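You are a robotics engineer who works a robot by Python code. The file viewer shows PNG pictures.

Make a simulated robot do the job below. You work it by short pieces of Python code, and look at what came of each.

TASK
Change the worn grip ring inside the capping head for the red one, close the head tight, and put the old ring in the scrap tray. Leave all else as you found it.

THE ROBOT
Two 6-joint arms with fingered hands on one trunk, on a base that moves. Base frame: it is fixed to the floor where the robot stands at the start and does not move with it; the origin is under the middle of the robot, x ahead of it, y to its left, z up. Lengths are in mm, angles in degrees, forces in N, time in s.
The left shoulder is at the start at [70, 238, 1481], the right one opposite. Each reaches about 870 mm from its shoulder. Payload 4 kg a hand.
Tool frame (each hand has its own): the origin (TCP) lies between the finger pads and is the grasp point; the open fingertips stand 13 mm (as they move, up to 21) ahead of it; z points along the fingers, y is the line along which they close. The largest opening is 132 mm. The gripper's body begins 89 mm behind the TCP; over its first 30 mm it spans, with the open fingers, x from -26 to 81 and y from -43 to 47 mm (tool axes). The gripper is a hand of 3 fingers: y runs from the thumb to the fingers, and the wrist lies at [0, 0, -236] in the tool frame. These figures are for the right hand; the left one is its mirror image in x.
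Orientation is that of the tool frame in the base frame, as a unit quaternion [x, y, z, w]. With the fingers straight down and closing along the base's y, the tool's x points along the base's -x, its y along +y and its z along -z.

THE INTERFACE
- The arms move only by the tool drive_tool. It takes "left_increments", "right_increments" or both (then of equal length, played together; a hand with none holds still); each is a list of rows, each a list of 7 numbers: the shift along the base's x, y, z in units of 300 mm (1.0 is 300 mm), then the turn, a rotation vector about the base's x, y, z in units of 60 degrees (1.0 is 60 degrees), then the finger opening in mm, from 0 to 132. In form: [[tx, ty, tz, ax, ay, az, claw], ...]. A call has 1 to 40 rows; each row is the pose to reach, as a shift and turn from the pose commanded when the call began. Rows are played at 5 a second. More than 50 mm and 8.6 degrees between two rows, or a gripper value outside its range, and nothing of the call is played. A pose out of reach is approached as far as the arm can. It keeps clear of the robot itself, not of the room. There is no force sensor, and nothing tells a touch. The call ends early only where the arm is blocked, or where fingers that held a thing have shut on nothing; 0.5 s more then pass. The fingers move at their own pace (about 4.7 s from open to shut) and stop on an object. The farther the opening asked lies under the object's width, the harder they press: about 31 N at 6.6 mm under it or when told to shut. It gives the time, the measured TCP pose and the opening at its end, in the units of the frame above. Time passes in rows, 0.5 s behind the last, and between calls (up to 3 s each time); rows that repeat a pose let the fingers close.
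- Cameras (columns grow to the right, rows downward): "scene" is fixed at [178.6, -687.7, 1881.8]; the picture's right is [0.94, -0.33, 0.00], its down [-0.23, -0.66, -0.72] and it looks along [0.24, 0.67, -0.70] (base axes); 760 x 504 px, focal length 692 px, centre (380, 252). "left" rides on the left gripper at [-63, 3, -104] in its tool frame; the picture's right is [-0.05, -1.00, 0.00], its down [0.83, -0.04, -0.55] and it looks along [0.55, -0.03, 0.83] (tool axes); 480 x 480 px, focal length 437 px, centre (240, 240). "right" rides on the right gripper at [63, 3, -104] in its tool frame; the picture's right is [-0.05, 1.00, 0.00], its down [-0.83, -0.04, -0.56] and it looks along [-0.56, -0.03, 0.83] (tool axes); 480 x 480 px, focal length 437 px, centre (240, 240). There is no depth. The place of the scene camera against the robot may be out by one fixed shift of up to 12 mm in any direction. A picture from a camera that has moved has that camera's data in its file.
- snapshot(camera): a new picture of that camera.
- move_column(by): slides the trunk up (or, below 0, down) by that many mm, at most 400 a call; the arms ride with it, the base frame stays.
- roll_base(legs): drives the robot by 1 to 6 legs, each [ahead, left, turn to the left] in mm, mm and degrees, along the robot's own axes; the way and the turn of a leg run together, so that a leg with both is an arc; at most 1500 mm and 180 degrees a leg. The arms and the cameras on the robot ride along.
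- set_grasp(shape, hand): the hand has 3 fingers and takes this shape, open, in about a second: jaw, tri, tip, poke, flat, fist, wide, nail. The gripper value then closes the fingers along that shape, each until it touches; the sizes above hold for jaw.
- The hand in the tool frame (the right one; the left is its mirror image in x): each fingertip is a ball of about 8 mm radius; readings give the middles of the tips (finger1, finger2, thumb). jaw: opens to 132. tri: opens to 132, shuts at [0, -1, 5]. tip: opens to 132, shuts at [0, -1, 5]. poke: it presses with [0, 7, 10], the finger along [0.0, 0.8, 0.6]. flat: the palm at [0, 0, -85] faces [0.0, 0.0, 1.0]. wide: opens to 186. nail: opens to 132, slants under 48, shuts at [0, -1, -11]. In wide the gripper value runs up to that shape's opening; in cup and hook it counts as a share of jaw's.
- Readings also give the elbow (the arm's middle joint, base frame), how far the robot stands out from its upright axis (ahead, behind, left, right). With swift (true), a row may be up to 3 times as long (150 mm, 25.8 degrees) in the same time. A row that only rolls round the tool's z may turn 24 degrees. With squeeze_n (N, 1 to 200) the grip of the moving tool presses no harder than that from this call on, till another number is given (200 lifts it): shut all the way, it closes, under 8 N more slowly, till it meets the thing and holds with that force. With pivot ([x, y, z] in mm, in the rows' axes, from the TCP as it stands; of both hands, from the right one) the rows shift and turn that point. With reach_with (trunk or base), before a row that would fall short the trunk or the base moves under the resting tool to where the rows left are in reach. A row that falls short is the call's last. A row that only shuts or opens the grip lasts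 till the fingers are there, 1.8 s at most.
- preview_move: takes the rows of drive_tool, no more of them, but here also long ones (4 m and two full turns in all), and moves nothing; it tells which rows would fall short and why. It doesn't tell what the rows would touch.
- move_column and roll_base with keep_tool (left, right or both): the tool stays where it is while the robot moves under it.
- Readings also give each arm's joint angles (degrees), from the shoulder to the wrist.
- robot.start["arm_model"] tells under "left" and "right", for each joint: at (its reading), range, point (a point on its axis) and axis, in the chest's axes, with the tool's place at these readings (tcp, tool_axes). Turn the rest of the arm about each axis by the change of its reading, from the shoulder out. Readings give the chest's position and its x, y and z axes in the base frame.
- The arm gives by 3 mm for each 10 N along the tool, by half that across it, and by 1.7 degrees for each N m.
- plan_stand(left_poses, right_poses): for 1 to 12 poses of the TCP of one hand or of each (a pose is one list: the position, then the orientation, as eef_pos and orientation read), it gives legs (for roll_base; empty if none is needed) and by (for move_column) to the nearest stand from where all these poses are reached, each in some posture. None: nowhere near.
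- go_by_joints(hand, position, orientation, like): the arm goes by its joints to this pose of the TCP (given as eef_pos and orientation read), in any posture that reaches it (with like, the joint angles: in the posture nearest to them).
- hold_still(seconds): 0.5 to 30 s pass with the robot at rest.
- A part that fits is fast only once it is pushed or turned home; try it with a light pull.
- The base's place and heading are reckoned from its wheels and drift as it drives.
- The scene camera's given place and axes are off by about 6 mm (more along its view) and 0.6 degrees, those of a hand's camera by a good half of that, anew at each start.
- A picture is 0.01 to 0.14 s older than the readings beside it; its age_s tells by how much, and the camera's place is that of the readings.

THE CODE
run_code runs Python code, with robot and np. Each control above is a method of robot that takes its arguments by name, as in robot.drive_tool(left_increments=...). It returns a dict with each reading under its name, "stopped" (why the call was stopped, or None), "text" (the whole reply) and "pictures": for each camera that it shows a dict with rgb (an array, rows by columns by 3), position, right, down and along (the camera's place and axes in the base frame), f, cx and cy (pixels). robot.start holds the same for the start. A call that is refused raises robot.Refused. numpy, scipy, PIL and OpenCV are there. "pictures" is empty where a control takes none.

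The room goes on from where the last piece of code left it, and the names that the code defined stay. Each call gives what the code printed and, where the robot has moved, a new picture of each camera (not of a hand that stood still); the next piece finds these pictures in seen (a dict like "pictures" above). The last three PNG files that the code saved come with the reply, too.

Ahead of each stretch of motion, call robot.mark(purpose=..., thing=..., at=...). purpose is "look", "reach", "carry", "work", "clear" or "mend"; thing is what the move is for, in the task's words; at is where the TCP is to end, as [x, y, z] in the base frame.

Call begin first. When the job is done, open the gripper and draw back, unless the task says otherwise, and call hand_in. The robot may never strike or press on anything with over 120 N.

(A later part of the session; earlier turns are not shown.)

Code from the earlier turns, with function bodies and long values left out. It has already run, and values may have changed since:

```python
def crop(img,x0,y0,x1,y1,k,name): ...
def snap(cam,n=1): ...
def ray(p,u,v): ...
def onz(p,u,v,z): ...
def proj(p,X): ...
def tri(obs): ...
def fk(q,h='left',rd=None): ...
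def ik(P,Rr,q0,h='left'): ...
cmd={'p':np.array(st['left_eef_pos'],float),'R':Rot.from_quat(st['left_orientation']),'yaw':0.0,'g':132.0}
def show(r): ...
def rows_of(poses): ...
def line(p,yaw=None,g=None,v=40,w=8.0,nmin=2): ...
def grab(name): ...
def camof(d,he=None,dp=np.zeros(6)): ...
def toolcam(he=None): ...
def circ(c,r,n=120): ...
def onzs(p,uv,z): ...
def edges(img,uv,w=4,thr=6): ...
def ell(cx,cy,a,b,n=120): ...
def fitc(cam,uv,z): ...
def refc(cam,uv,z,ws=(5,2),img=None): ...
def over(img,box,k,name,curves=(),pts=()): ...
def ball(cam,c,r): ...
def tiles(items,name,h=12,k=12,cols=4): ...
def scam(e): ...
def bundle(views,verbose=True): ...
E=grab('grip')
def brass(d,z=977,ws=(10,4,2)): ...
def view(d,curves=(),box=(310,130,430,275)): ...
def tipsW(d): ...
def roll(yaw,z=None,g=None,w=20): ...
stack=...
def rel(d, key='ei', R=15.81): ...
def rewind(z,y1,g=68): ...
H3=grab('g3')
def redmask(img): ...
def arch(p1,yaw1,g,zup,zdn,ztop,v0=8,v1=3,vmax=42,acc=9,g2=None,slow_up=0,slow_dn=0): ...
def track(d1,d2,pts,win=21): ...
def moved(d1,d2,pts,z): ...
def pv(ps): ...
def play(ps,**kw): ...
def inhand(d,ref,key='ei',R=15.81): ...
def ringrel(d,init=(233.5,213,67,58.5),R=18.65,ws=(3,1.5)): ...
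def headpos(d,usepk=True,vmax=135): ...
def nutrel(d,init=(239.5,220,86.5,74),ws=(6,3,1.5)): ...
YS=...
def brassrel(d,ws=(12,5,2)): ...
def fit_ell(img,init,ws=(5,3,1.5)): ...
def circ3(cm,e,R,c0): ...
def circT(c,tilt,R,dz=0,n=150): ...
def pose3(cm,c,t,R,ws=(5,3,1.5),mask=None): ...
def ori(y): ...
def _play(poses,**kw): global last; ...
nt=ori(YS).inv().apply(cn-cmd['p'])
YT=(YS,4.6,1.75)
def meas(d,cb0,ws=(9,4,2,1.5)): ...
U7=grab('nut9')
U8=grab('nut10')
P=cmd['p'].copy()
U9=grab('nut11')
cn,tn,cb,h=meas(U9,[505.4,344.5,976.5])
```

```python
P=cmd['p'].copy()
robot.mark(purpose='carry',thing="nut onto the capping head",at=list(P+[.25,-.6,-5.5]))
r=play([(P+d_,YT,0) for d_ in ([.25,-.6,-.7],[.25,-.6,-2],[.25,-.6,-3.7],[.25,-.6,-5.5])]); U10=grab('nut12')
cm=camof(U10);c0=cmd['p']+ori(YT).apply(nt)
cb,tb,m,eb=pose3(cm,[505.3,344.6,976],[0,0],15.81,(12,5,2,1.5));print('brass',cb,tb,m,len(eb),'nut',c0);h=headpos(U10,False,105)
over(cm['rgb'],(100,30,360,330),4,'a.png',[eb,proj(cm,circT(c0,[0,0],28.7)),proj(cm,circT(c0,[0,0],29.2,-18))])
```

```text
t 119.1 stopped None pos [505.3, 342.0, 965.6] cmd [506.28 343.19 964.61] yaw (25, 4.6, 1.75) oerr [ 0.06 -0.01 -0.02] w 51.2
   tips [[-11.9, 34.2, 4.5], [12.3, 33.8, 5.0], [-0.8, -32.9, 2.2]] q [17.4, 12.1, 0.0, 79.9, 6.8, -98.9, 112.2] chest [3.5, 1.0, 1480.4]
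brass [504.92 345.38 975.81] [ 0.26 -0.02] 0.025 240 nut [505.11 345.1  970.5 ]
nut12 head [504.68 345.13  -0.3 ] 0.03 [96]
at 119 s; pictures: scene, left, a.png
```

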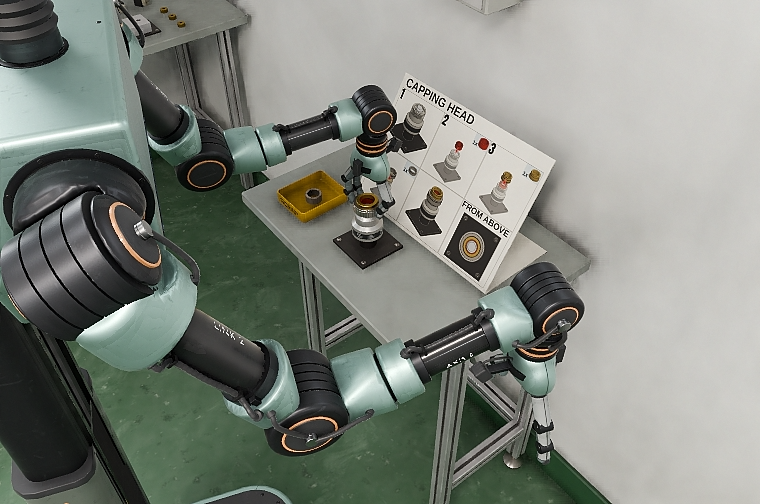

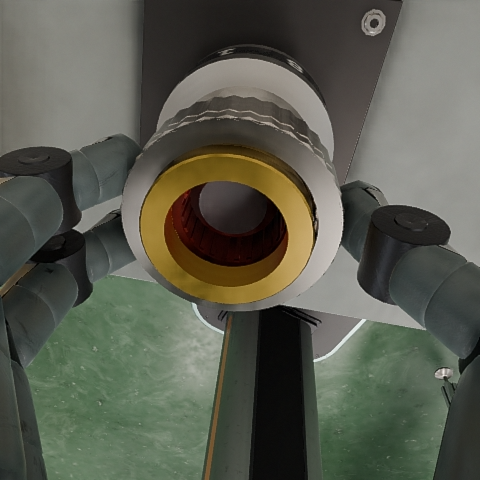

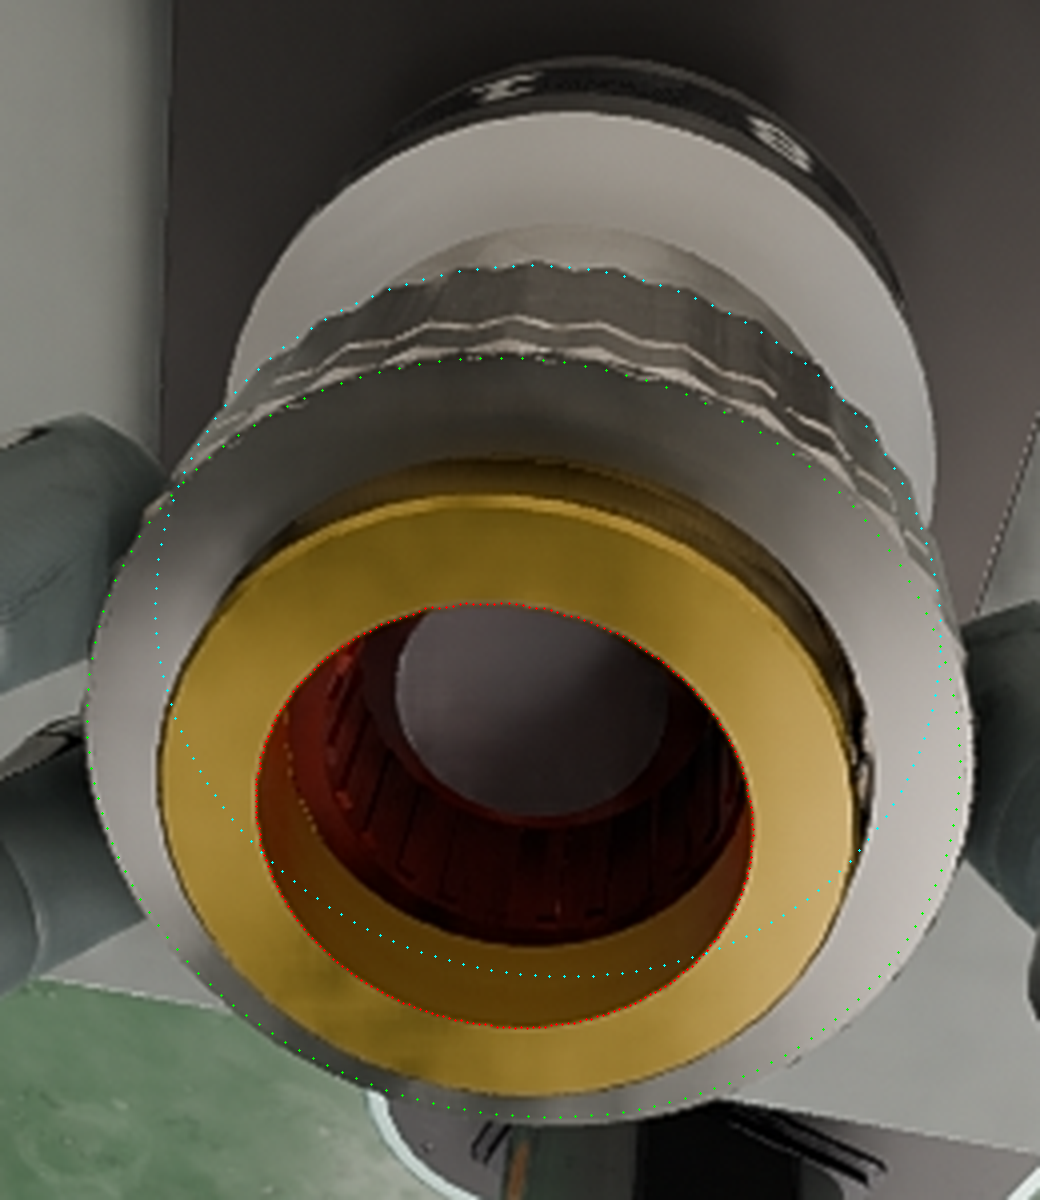

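```python
P=cmd['p'].copy()
robot.mark(purpose='carry',thing="nut onto the capping head",at=list(P+[-.15,0,-4.2]))
r=play([(P+d_,YT,0) for d_ in ([-.1,0,-1.4],[-.15,0,-2.9],[-.15,0,-4.2])]); U11=grab('nut13')
cm=camof(U11);c0=cmd['p']+ori(YT).apply(nt)
cb,tb,m,eb=pose3(cm,[505,345,976],[0,0],15.81,(12,5,2,1.5));print('brass',cb,tb,m,len(eb),'nut',c0);h=headpos(U11,False,105)
over(cm['rgb'],(100,30,360,330),4,'c.png',[eb,proj(cm,circT(c0,[0,0],28.7)),proj(cm,circT(c0,[0,0],29.2,-18))])
if cb[2]-c0[2]>7:
    C=np.array([504.8,344.5]);P0_=cmd['p'].copy();P1=np.array([*C,962.])
    ps=[(P0_,YT,70)]
    for a_ in (.06,.18,.32,.46,.6,.74,.87,.96,1): ps.append((P0_+(P1-P0_)*a_,(YS+(80-YS)*a_,YT[1]*(1-a_),YT[2]*(1-a_)) if a_<1 else 80.,70))
    robot.mark(purpose='reach',thing="capping head's nut",at=list(P1))
    r=play(ps); V0=grab('t0');cm=camof(V0)
    cb,tb,m,eb=pose3(cm,[505,345,976],[0,0],15.81,(12,5,2,1.5));print('brass',cb,tb,m,len(eb));h=headpos(V0,False,105)
    over(cm['rgb'],(100,30,380,330),4,'a.png',[eb,proj(cm,circT(cb,[0,0],28.7,-8.7)),proj(cm,circT(cb,[0,0],29.2,-26.7))])
    crop(V0['S']['rgb'],335,165,400,250,12,'b.png')
```

```text
t 119.9 stopped None pos [504.2, 343.2, 962.0] cmd [506.13 343.19 960.41] yaw (25, 4.6, 1.75) oerr [ 0.06 -0.01 -0.02] w 51.2
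   tips [[-11.9, 34.2, 4.5], [12.3, 33.8, 5.0], [-0.8, -32.9, 2.2]] q [17.3, 12.0, 0.0, 79.5, 6.7, -98.3, 112.2] chest [3.4, 1.1, 1481.2]
brass [505.87 344.82 975.54] [ 0.09 -0.03] 0.025 240 nut [504.96 345.1  966.3 ]
nut13 head [505.4  344.76  -0.63] 0.03 [94]
t 123.2 stopped None pos [503.1, 344.2, 963.6] cmd [504.8 344.5 962. ] yaw 80.0 oerr [-0.09 -0.07 -0.14] w 70.6
   tips [[-12.7, 42.3, 5.1], [11.3, 43.3, 4.7], [-0.2, -43.7, 4.0]] q [15.9, 15.3, 0.0, 80.7, 14.8, -96.7, 167.4] chest [3.6, 0.8, 1481.2]
brass [505.37 344.8  976.04] [ 0.36 -0.13] 0.026 240
t0 head [504.28 345.09   0.07] 0.029 [99]
at 123 s; pictures: scene, left, c.png, a.png, b.png
```

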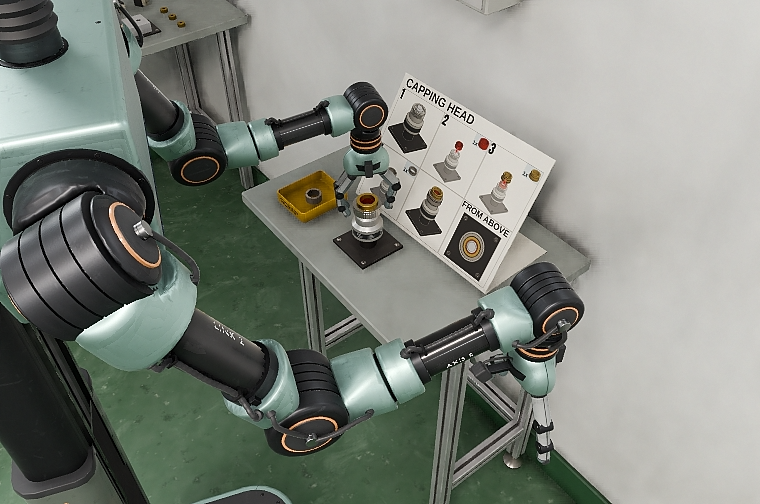

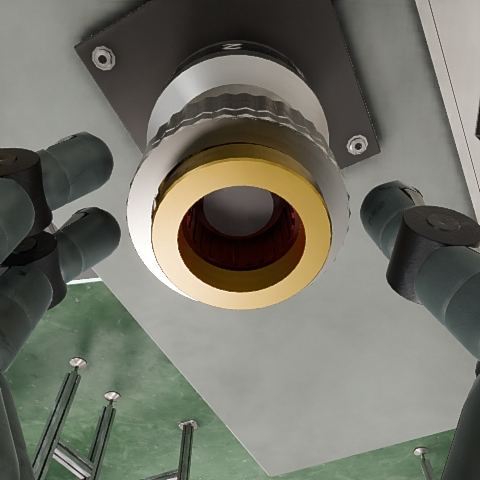

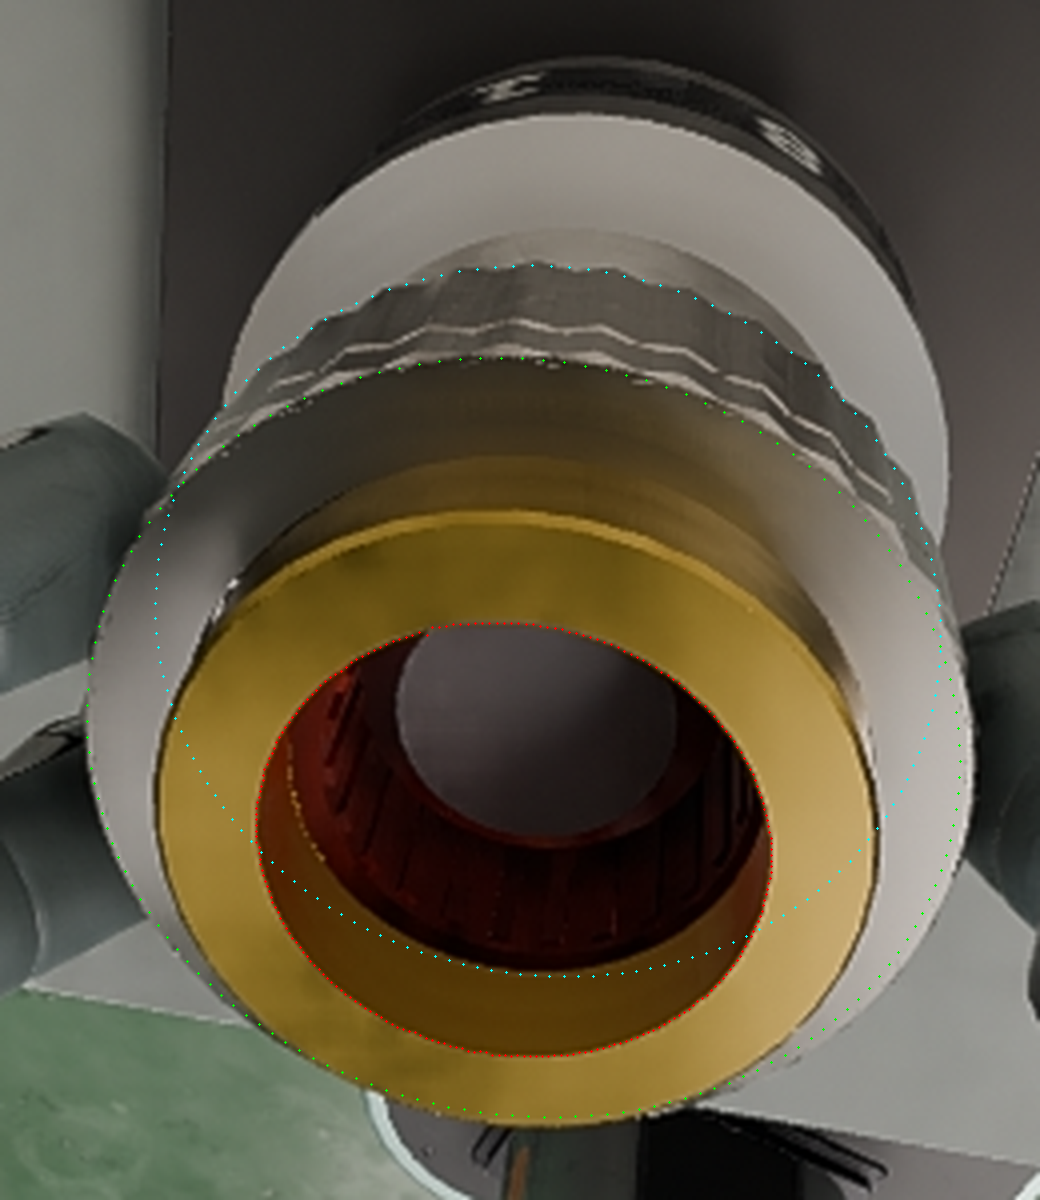

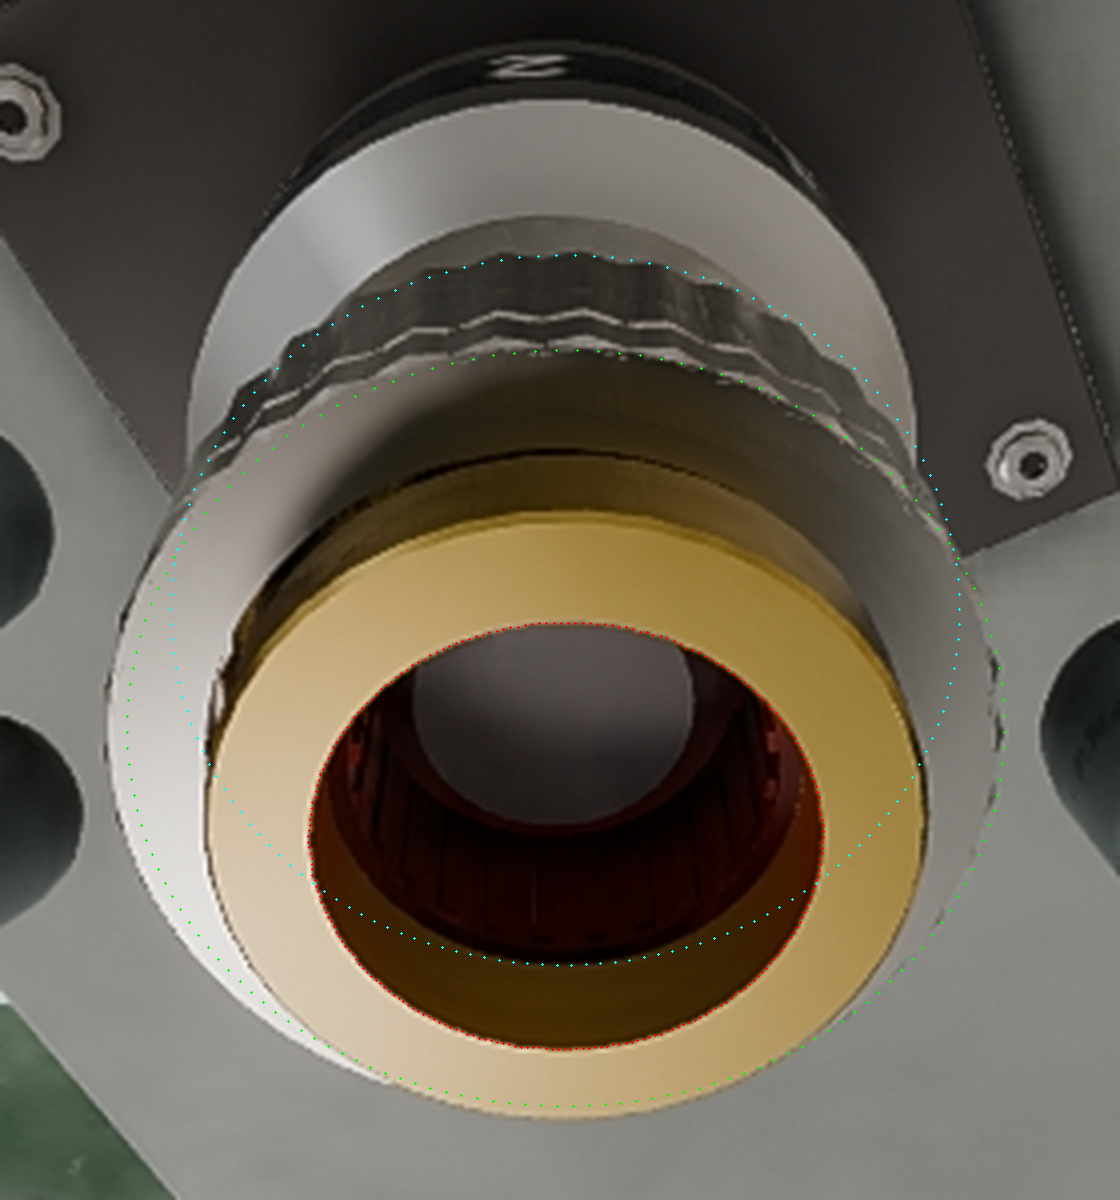

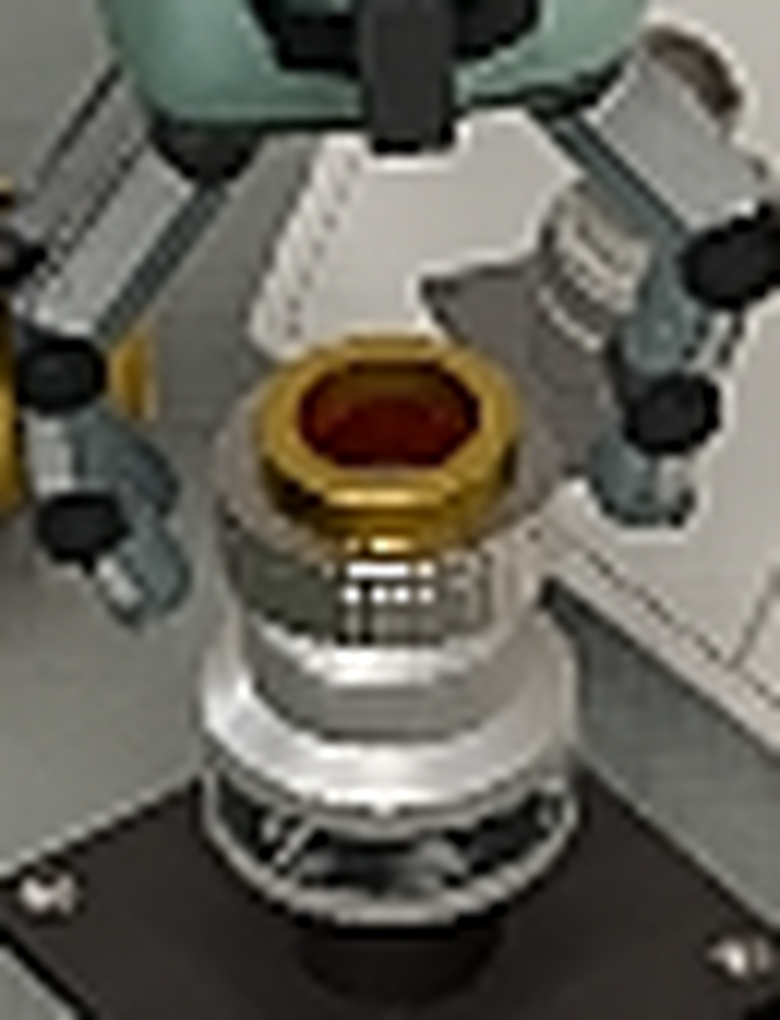

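```python
C=np.array([504.5,344.9])
def st8(d):
    cm=camof(d);h=headpos(d,False,105)
    cb,tb,m,eb=pose3(cm,[h[0]+.3,h[1],976.2+h[2]],[0,0],15.81,(8,4,2,1.5));d['ei']=eb
    print('  brass',cb,tb,m,len(eb),'rel',cb-d['cmd']['p'],'tool',ori(d['cmd']['yaw']).inv().apply(cb-d['cmd']['p']));return cb
robot.mark(purpose='reach',thing="capping head's nut",at=[*C,962])
r=play([([*C,962],80,64),([*C,962],80,0)]); V1=grab('t1');st8(V1)
robot.mark(purpose='work',thing="capping head's nut",at=[*C,958.5])
p0=dict(cmd);cmd['p']=np.array([*C,960.5]);mid=roll(-255,958.5,0,w=18);cmd.update(p0)
r=play([([*C,960.5],80,0)]+mid); V2=grab('t2');st8(V2)
view(V2);stack([V1,V2,H3],(120,80,360,180),4,'c.png')
```

```text
t 124.7 stopped None pos [503.6, 343.3, 963.0] cmd [504.5 344.9 962. ] yaw 80 oerr [-0.07  0.09 -0.07] w 51.1
   tips [[-11.7, 34.4, 5.4], [11.8, 33.3, 5.5], [0.5, -34.0, 4.2]] q [16.0, 15.2, 0.0, 80.6, 14.7, -96.9, 167.4] chest [4.5, 0.4, 1481.3]
t1 head [503.98 346.34   0.12] 0.03 [101]
  brass [504.9  346.07 976.31] [ 0.2  -0.17] 0.025 240 rel [ 0.4   1.17 14.31] tool [ -1.22  -0.19 -14.31]
Traceback (most recent call last):
  File "code59", line 11, in <module>
    r=play([([*C,960.5],80,0)]+mid); V2=grab('t2');st8(V2)
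  File "code33", line 7, in play
    if not t.startswith('every row is in reach'): raise Exception(t)
                                                  ^^^^^^^^^^^^^^^^^^
Exception: left hand would fall short: row 13, 14, 15, 16, 17, 18, 19, 20, 21, 22 (row 13: joint 6 at its end (1 is at the shoulder); short by 2.0 mm and 161.0 degrees; another posture of the arm reaches the last pose; with reach_with the robot looks for a place from which the rows are in reach)
left fingertips at the last pose, as now bent (base frame): [[467.0, 348.0, 954.0], [474.0, 325.0, 954.0], [535.0, 354.0, 955.0]]
at 125 s; pictures: scene, left
```

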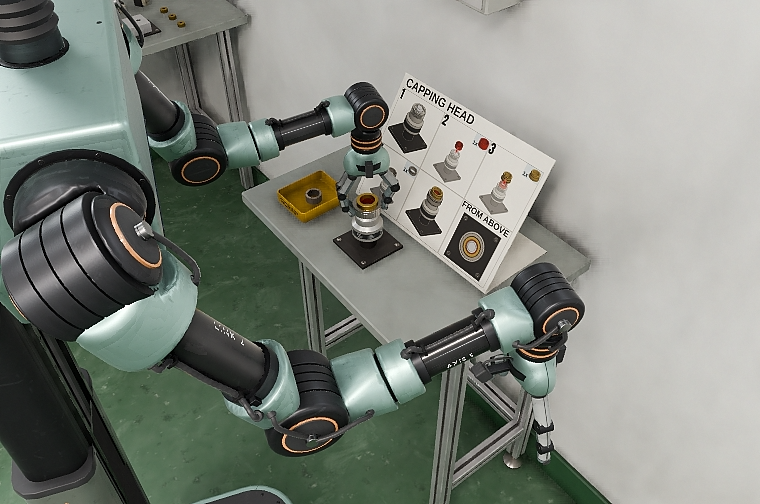

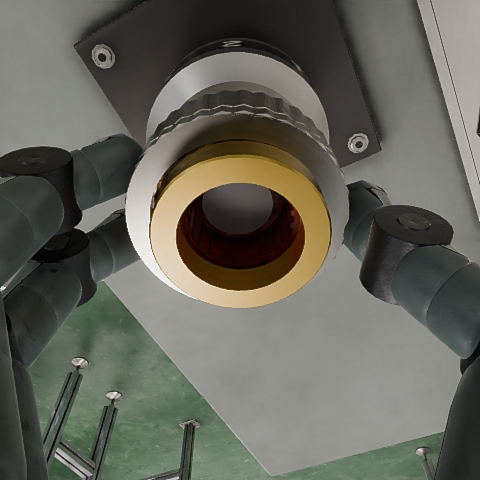

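```python
def rows_of(poses):
    rows=[]
    for p,yaw,g in poses:
        if isinstance(yaw,tuple) or isinstance(cmd['yaw'],tuple): rv=np.degrees((ori(yaw)*cmd['R'].inv()).as_rotvec())
        else: rv=np.array([0,0,yaw-cmd['yaw']],float)
        rows.append([*((np.array(p,float)-cmd['p'])/300),*(rv/60),float(g)])
    return [[float(x) for x in r] for r in rows]
robot.mark(purpose='work',thing="capping head's nut",at=[*C,958.5])
r=play([([*C,960.5],80,0)]+mid); V2=grab('t2');st8(V2)
view(V2);stack([V1,V2,H3],(120,80,360,180),4,'c.png')
```

```text
t 129.5 stopped None pos [504.3, 343.3, 961.0] cmd [504.5 344.9 958.5] yaw -255.0 oerr [ 0.14  0.18 -0.21] w 50.9
   tips [[-11.7, 34.4, 5.4], [11.8, 33.3, 5.5], [0.3, -33.7, 2.9]] q [16.3, 15.0, 0.0, 79.8, 14.4, -96.6, -167.8] chest [4.2, 0.2, 1481.4]
t2 head [503.43 345.89  -1.41] 0.03 [99]
  brass [504.01 345.81 974.96] [-0.17  0.2 ] 0.023 240 rel [-0.49  0.91 16.46] tool [ -1.01   0.24 -16.46]
at 129 s; pictures: scene, left, a.png, b.png, c.png
```

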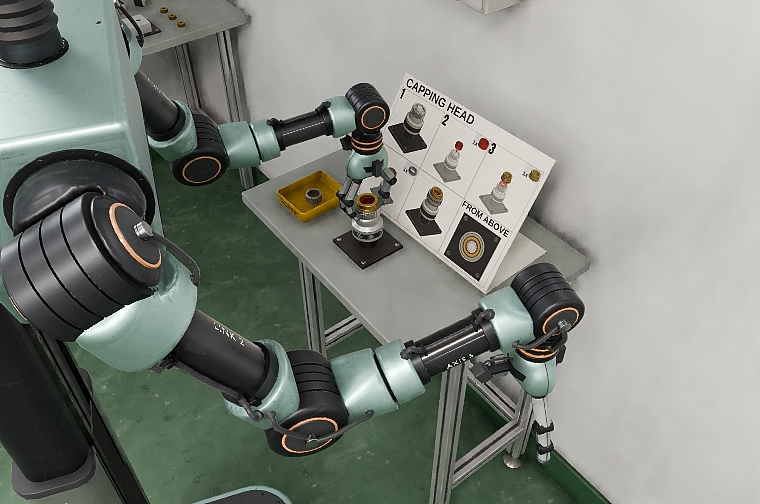

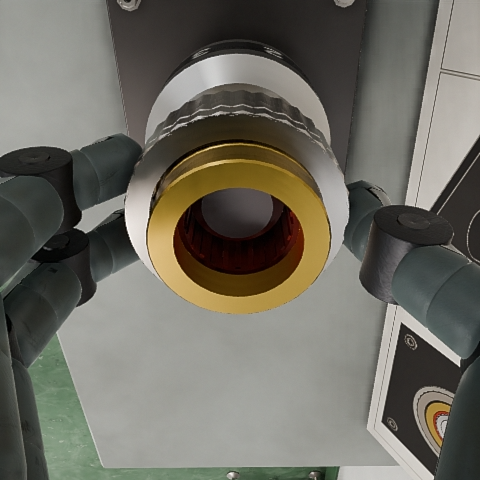

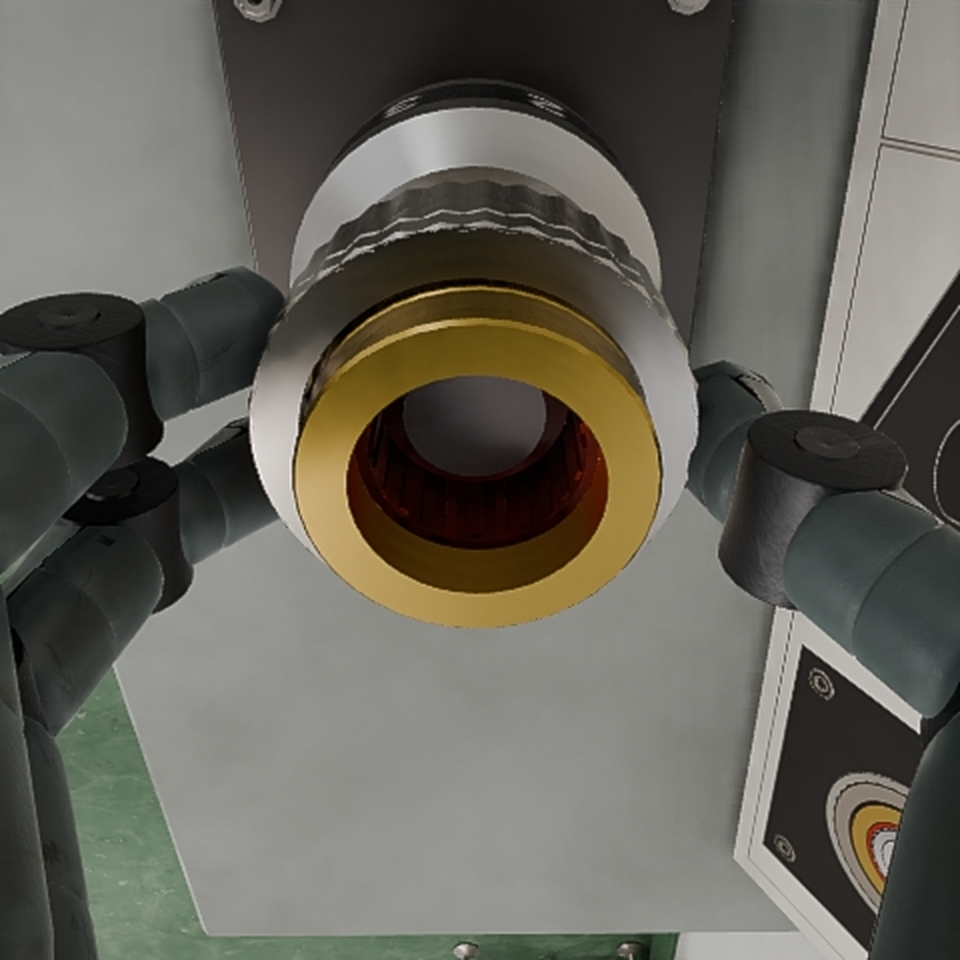

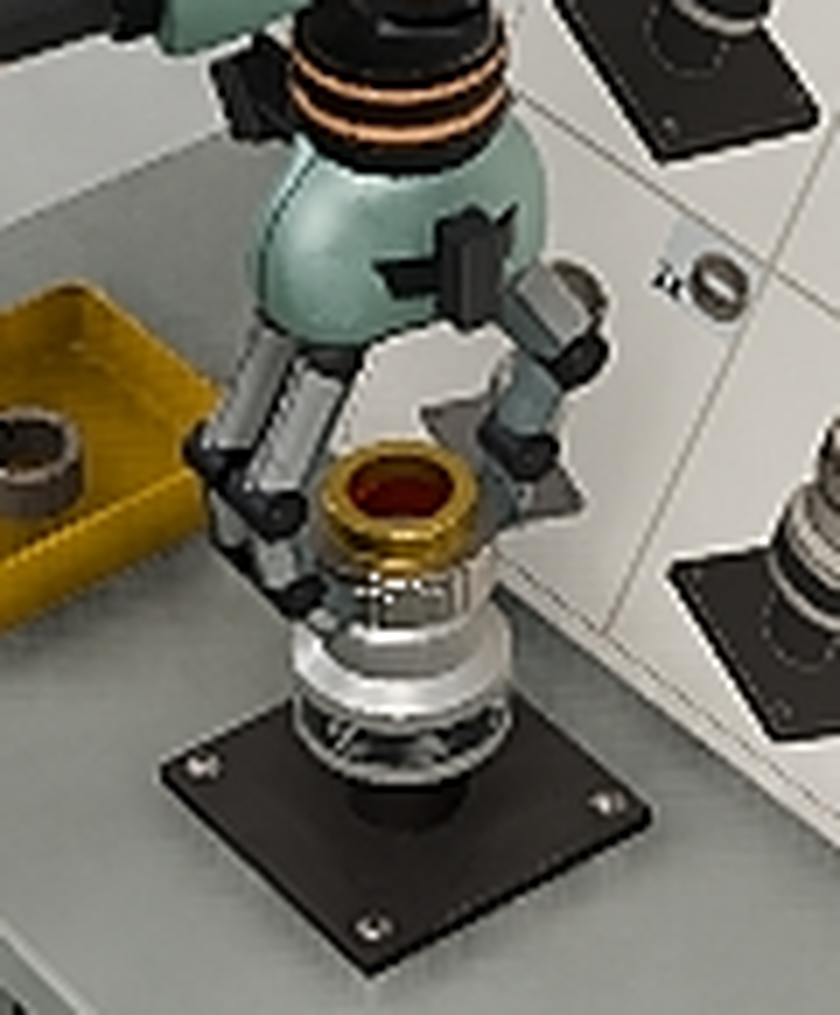

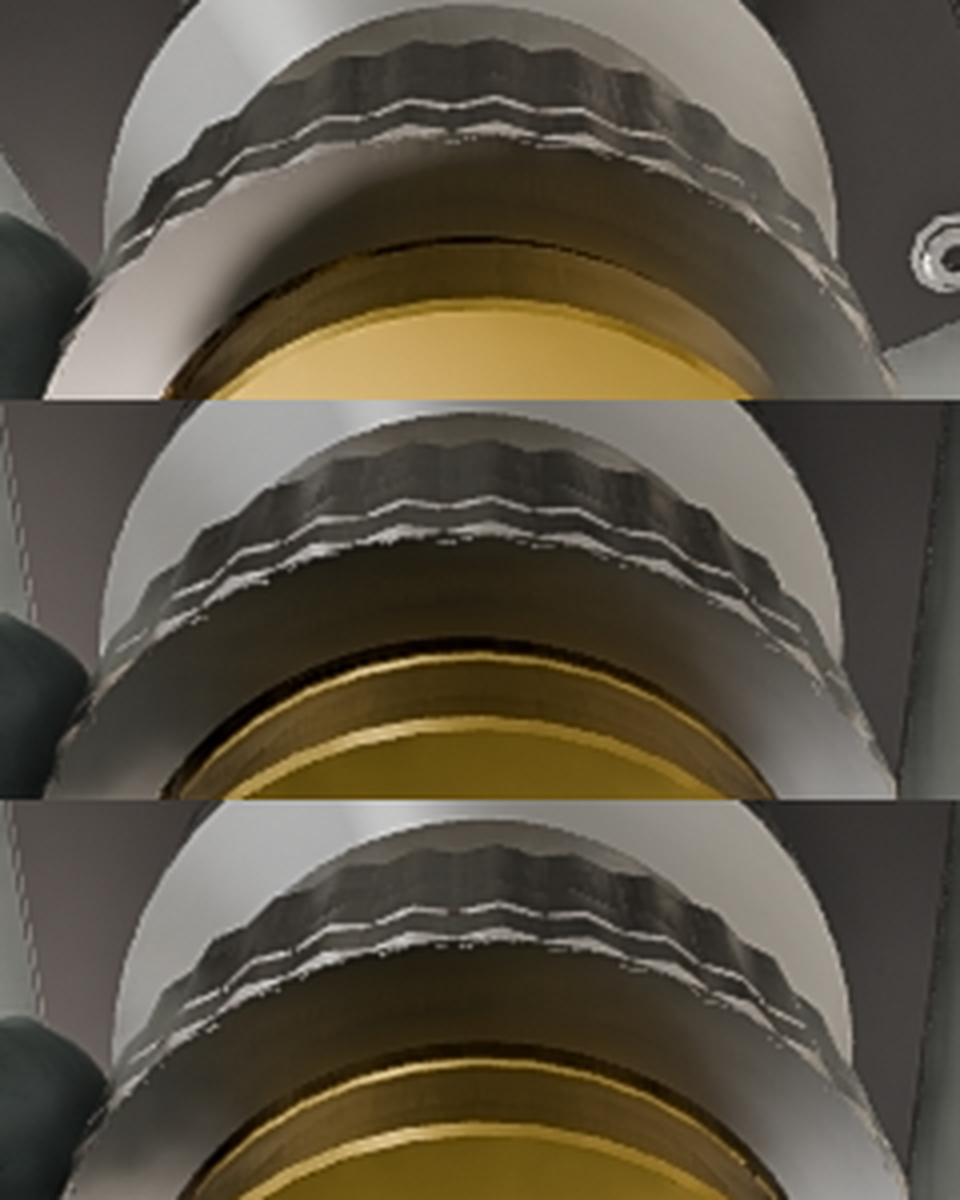

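```python
C=np.array([504.2,345.3])
robot.mark(purpose='reach',thing="capping head's nut",at=[*C,959.5])
r=play(rewind(959.5,80)); V3=grab('t3');st8(V3)
robot.mark(purpose='work',thing="capping head's nut",at=[*C,957.2])
r=play(roll(-255,957.2,0)); V4=grab('t4');st8(V4)
robot.mark(purpose='reach',thing="capping head's nut",at=[*C,957.4])
r=play(rewind(957.4,80)); V5=grab('t5');st8(V5)
robot.mark(purpose='work',thing="capping head's nut",at=[*C,955.2])
r=play(roll(-255,955.2,0,w=18)); V6=grab('t6');st8(V6)
view(V6);stack([V3,V4,V5,V6,E],(120,85,360,190),3,'c.png');st8(E)
```

```text
t 136.0 stopped None pos [502.4, 344.6, 960.0] cmd [504.2 345.3 959.5] yaw 80 oerr [0.09 0.07 0.02] w 51.0
   tips [[-12.2, 33.3, 4.4], [11.8, 33.3, 5.5], [0.3, -34.6, 3.4]] q [16.0, 15.3, 0.0, 80.2, 14.6, -96.4, 167.4] chest [5.6, -0.1, 1481.7]
t3 head [503.71 344.93   0.3 ] 0.029 [93]
  brass [504.32 344.69 976.45] [0.13 0.01] 0.025 240 rel [ 0.12 -0.61 16.95] tool [  0.58  -0.22 -16.95]
t 140.2 stopped None pos [501.8, 346.7, 957.2] cmd [504.2 345.3 957.2] yaw -255.0 oerr [ 0.05  0.25 -0.05] w 50.9
   tips [[-12.2, 33.3, 4.4], [11.8, 33.3, 5.5], [0.3, -34.6, 3.4]] q [16.2, 15.2, 0.0, 79.5, 14.6, -96.2, -167.8] chest [4.4, 0.3, 1479.7]
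t4 head [503.95 344.83  -0.32] 0.029 [91]
  brass [504.65 344.67 976.23] [ 0.03 -0.09] 0.024 240 rel [ 0.45 -0.63 19.03] tool [  0.73  -0.27 -19.03]
t 146.7 stopped None pos [502.8, 345.6, 959.1] cmd [504.2 345.3 957.4] yaw 80 oerr [-0.06  0.25 -0.07] w 50.9
   tips [[-12.2, 33.3, 4.4], [11.8, 33.3, 5.5], [0.3, -34.6, 3.4]] q [16.0, 15.3, 0.0, 79.8, 14.9, -96.2, 167.3] chest [5.3, 0.6, 1479.5]
t5 head [503.89 345.57  -0.1 ] 0.03 [93]
  brass [504.42 345.09 975.97] [ 0.05 -0.27] 0.026 240 rel [ 0.22 -0.21 18.57] tool [  0.17  -0.25 -18.57]
t 151.3 stopped None pos [503.6, 344.9, 956.7] cmd [504.2 345.3 955.2] yaw -255.0 oerr [ 0.05  0.25 -0.05] w 50.7
   tips [[-12.2, 33.3, 4.4], [11.9, 32.2, 4.4], [-0.7, -35.3, 2.6]] q [16.1, 15.1, 0.0, 79.3, 14.4, -95.9, -167.8] chest [4.9, 0.7, 1479.6]
t6 head [503.9  345.28  -0.55] 0.03 [90]
  brass [504.52 345.23 975.86] [-0.09  0.17] 0.024 240 rel [ 0.32 -0.07 20.66] tool [  0.15  -0.29 -20.66]
grip head [504.03 343.89   0.6 ] 0.028 [87]
  brass [504.38 343.69 977.03] [0.1  0.07] 0.024 240 rel [-0.42 -0.71 22.03] tool [  0.58   0.59 -22.03]
at 151 s; pictures: scene, left, a.png, b.png, c.png
```

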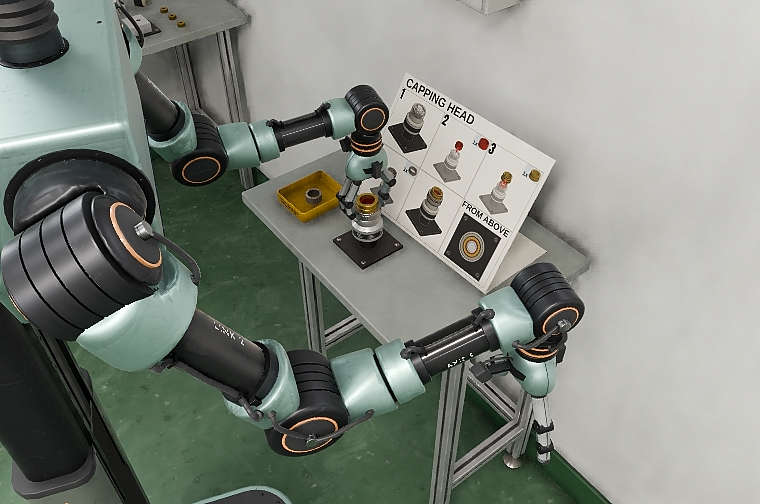

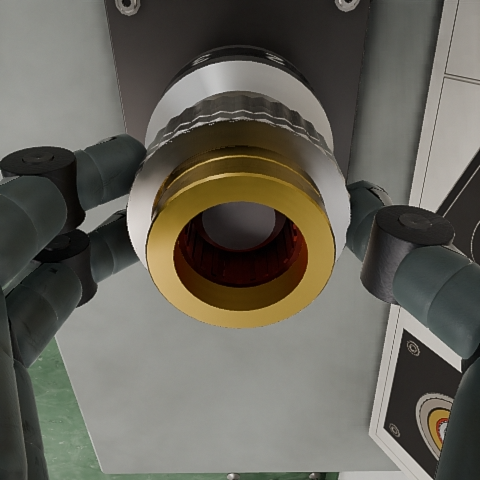

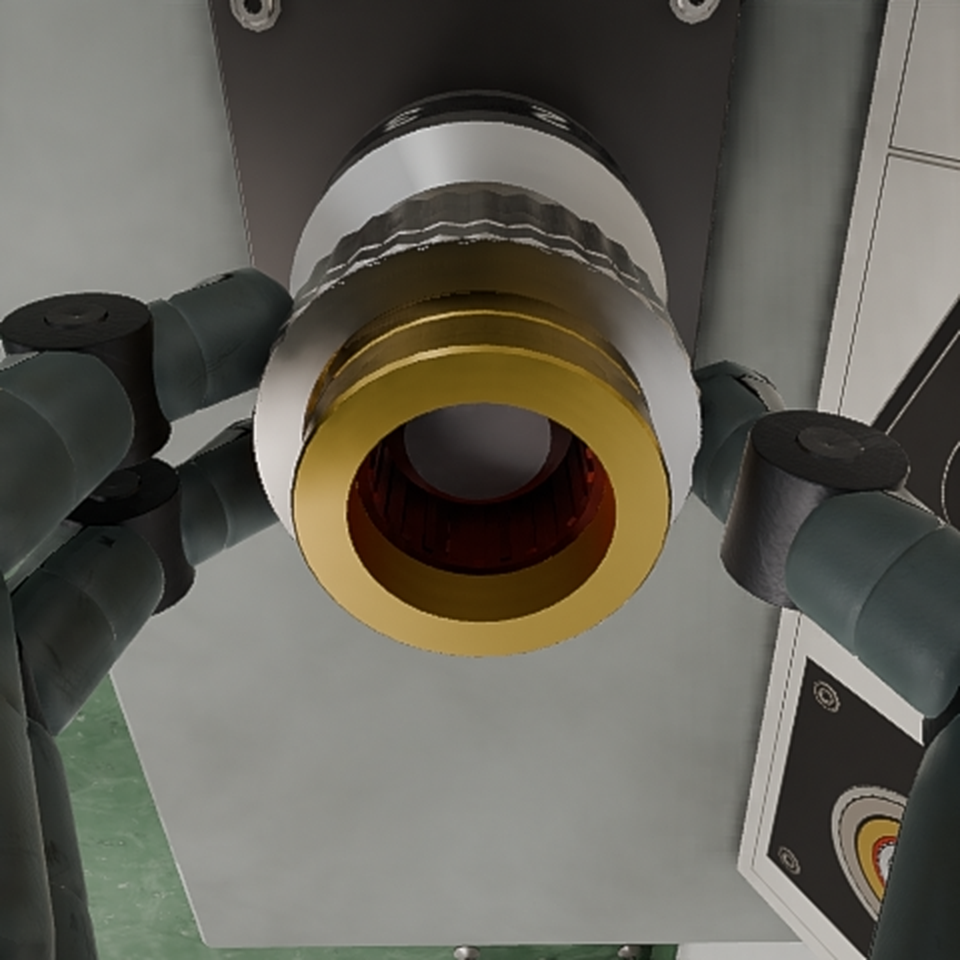

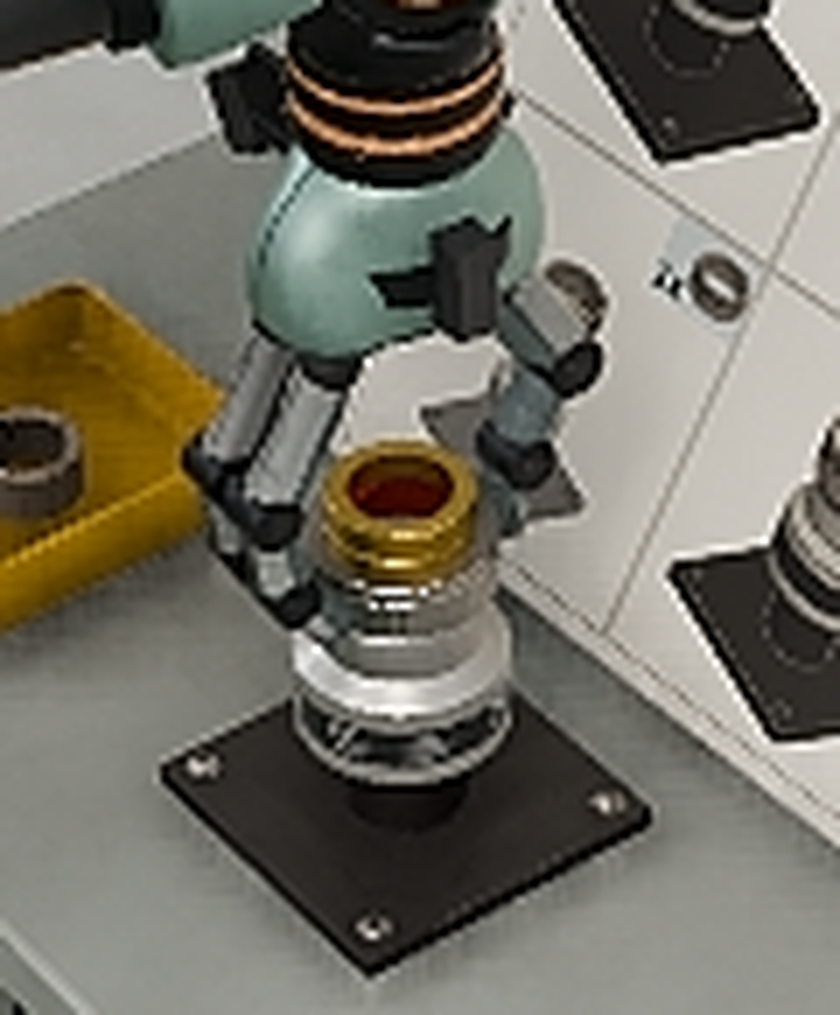

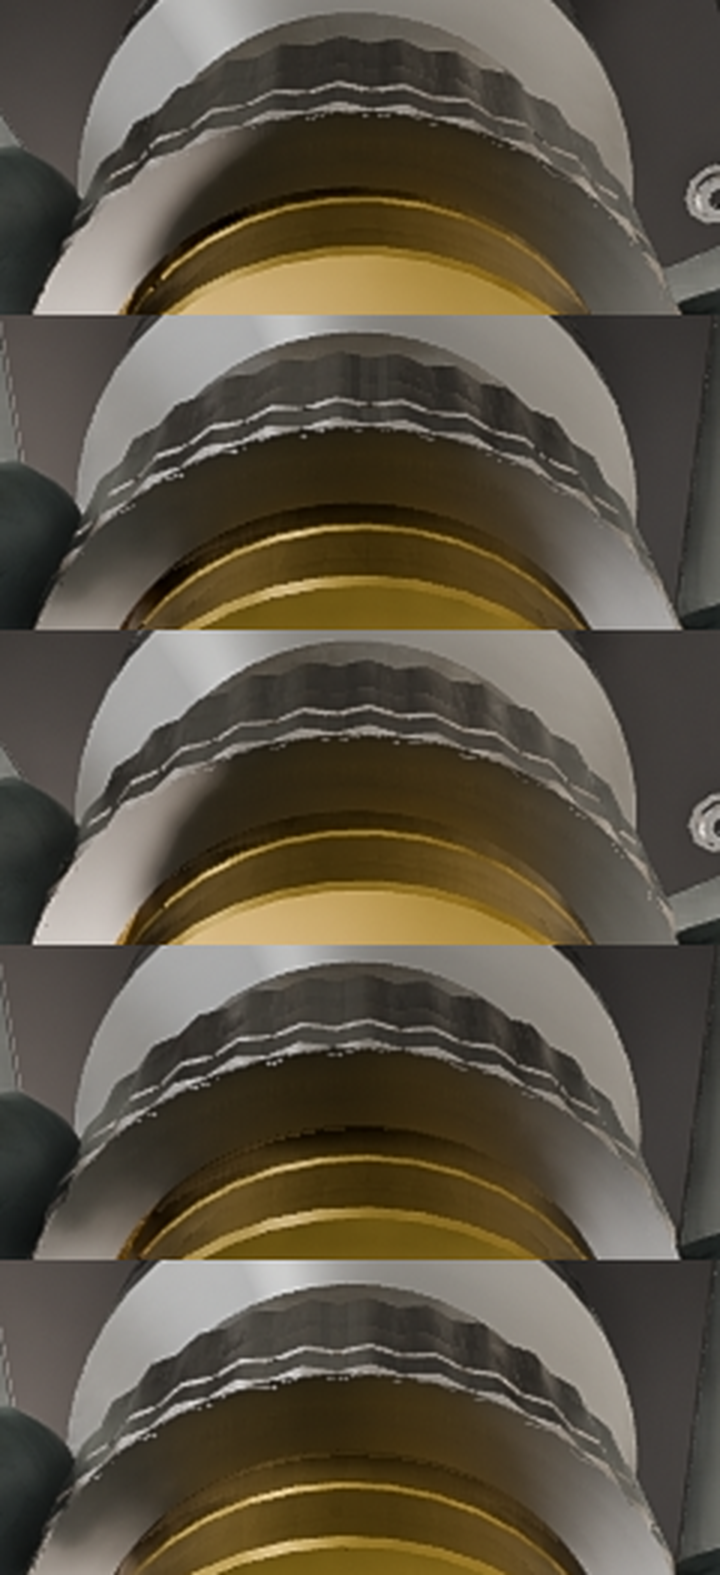

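```python
robot.mark(purpose='reach',thing="capping head's nut",at=[*C,955.4])
r=play(rewind(955.4,-90)); V7=grab('t7');st8(V7)
robot.mark(purpose='work',thing="capping head's nut",at=[*C,954.8])
r=play(roll(-175,954.8,0,w=9)); V8=grab('t8');st8(V8)
view(V8);stack([V7,V8,E],(120,85,360,190),4,'c.png')
```

```text
t 156.2 stopped None pos [501.4, 346.0, 955.8] cmd [504.2 345.3 955.4] yaw -90 oerr [-0.08 -0.08 -0.32] w 51.2
   tips [[-12.3, 33.8, 5.5], [11.4, 32.7, 4.7], [0.0, -34.2, 3.3]] q [15.8, 15.3, 0.0, 79.6, 14.8, -95.5, -3.0] chest [3.0, 0.7, 1480.8]
t7 head [505.14 343.81   0.64] 0.03 [93]
  brass [505.5  344.45 976.8 ] [-0.15 -0.13] 0.023 240 rel [ 1.3  -0.85 21.4 ] tool [ -0.85   1.3  -21.4 ]
t 158.9 stopped None pos [503.5, 345.1, 956.0] cmd [504.2 345.3 954.8] yaw -175.0 oerr [-0.34 -0.01  0.04] w 51.0
   tips [[-12.3, 33.8, 5.5], [11.4, 32.7, 4.7], [0.0, -34.2, 3.3]] q [15.8, 15.4, 0.0, 79.5, 15.1, -95.5, -87.7] chest [5.5, 1.1, 1479.2]
t8 head [503.04 344.17   0.2 ] 0.029 [92]
  brass [504.01 344.41 976.57] [ 0.06 -0.07] 0.023 240 rel [-0.19 -0.89 21.77] tool [ -0.26   0.87 -21.77]
at 159 s; pictures: scene, left, a.png, b.png, c.png
```

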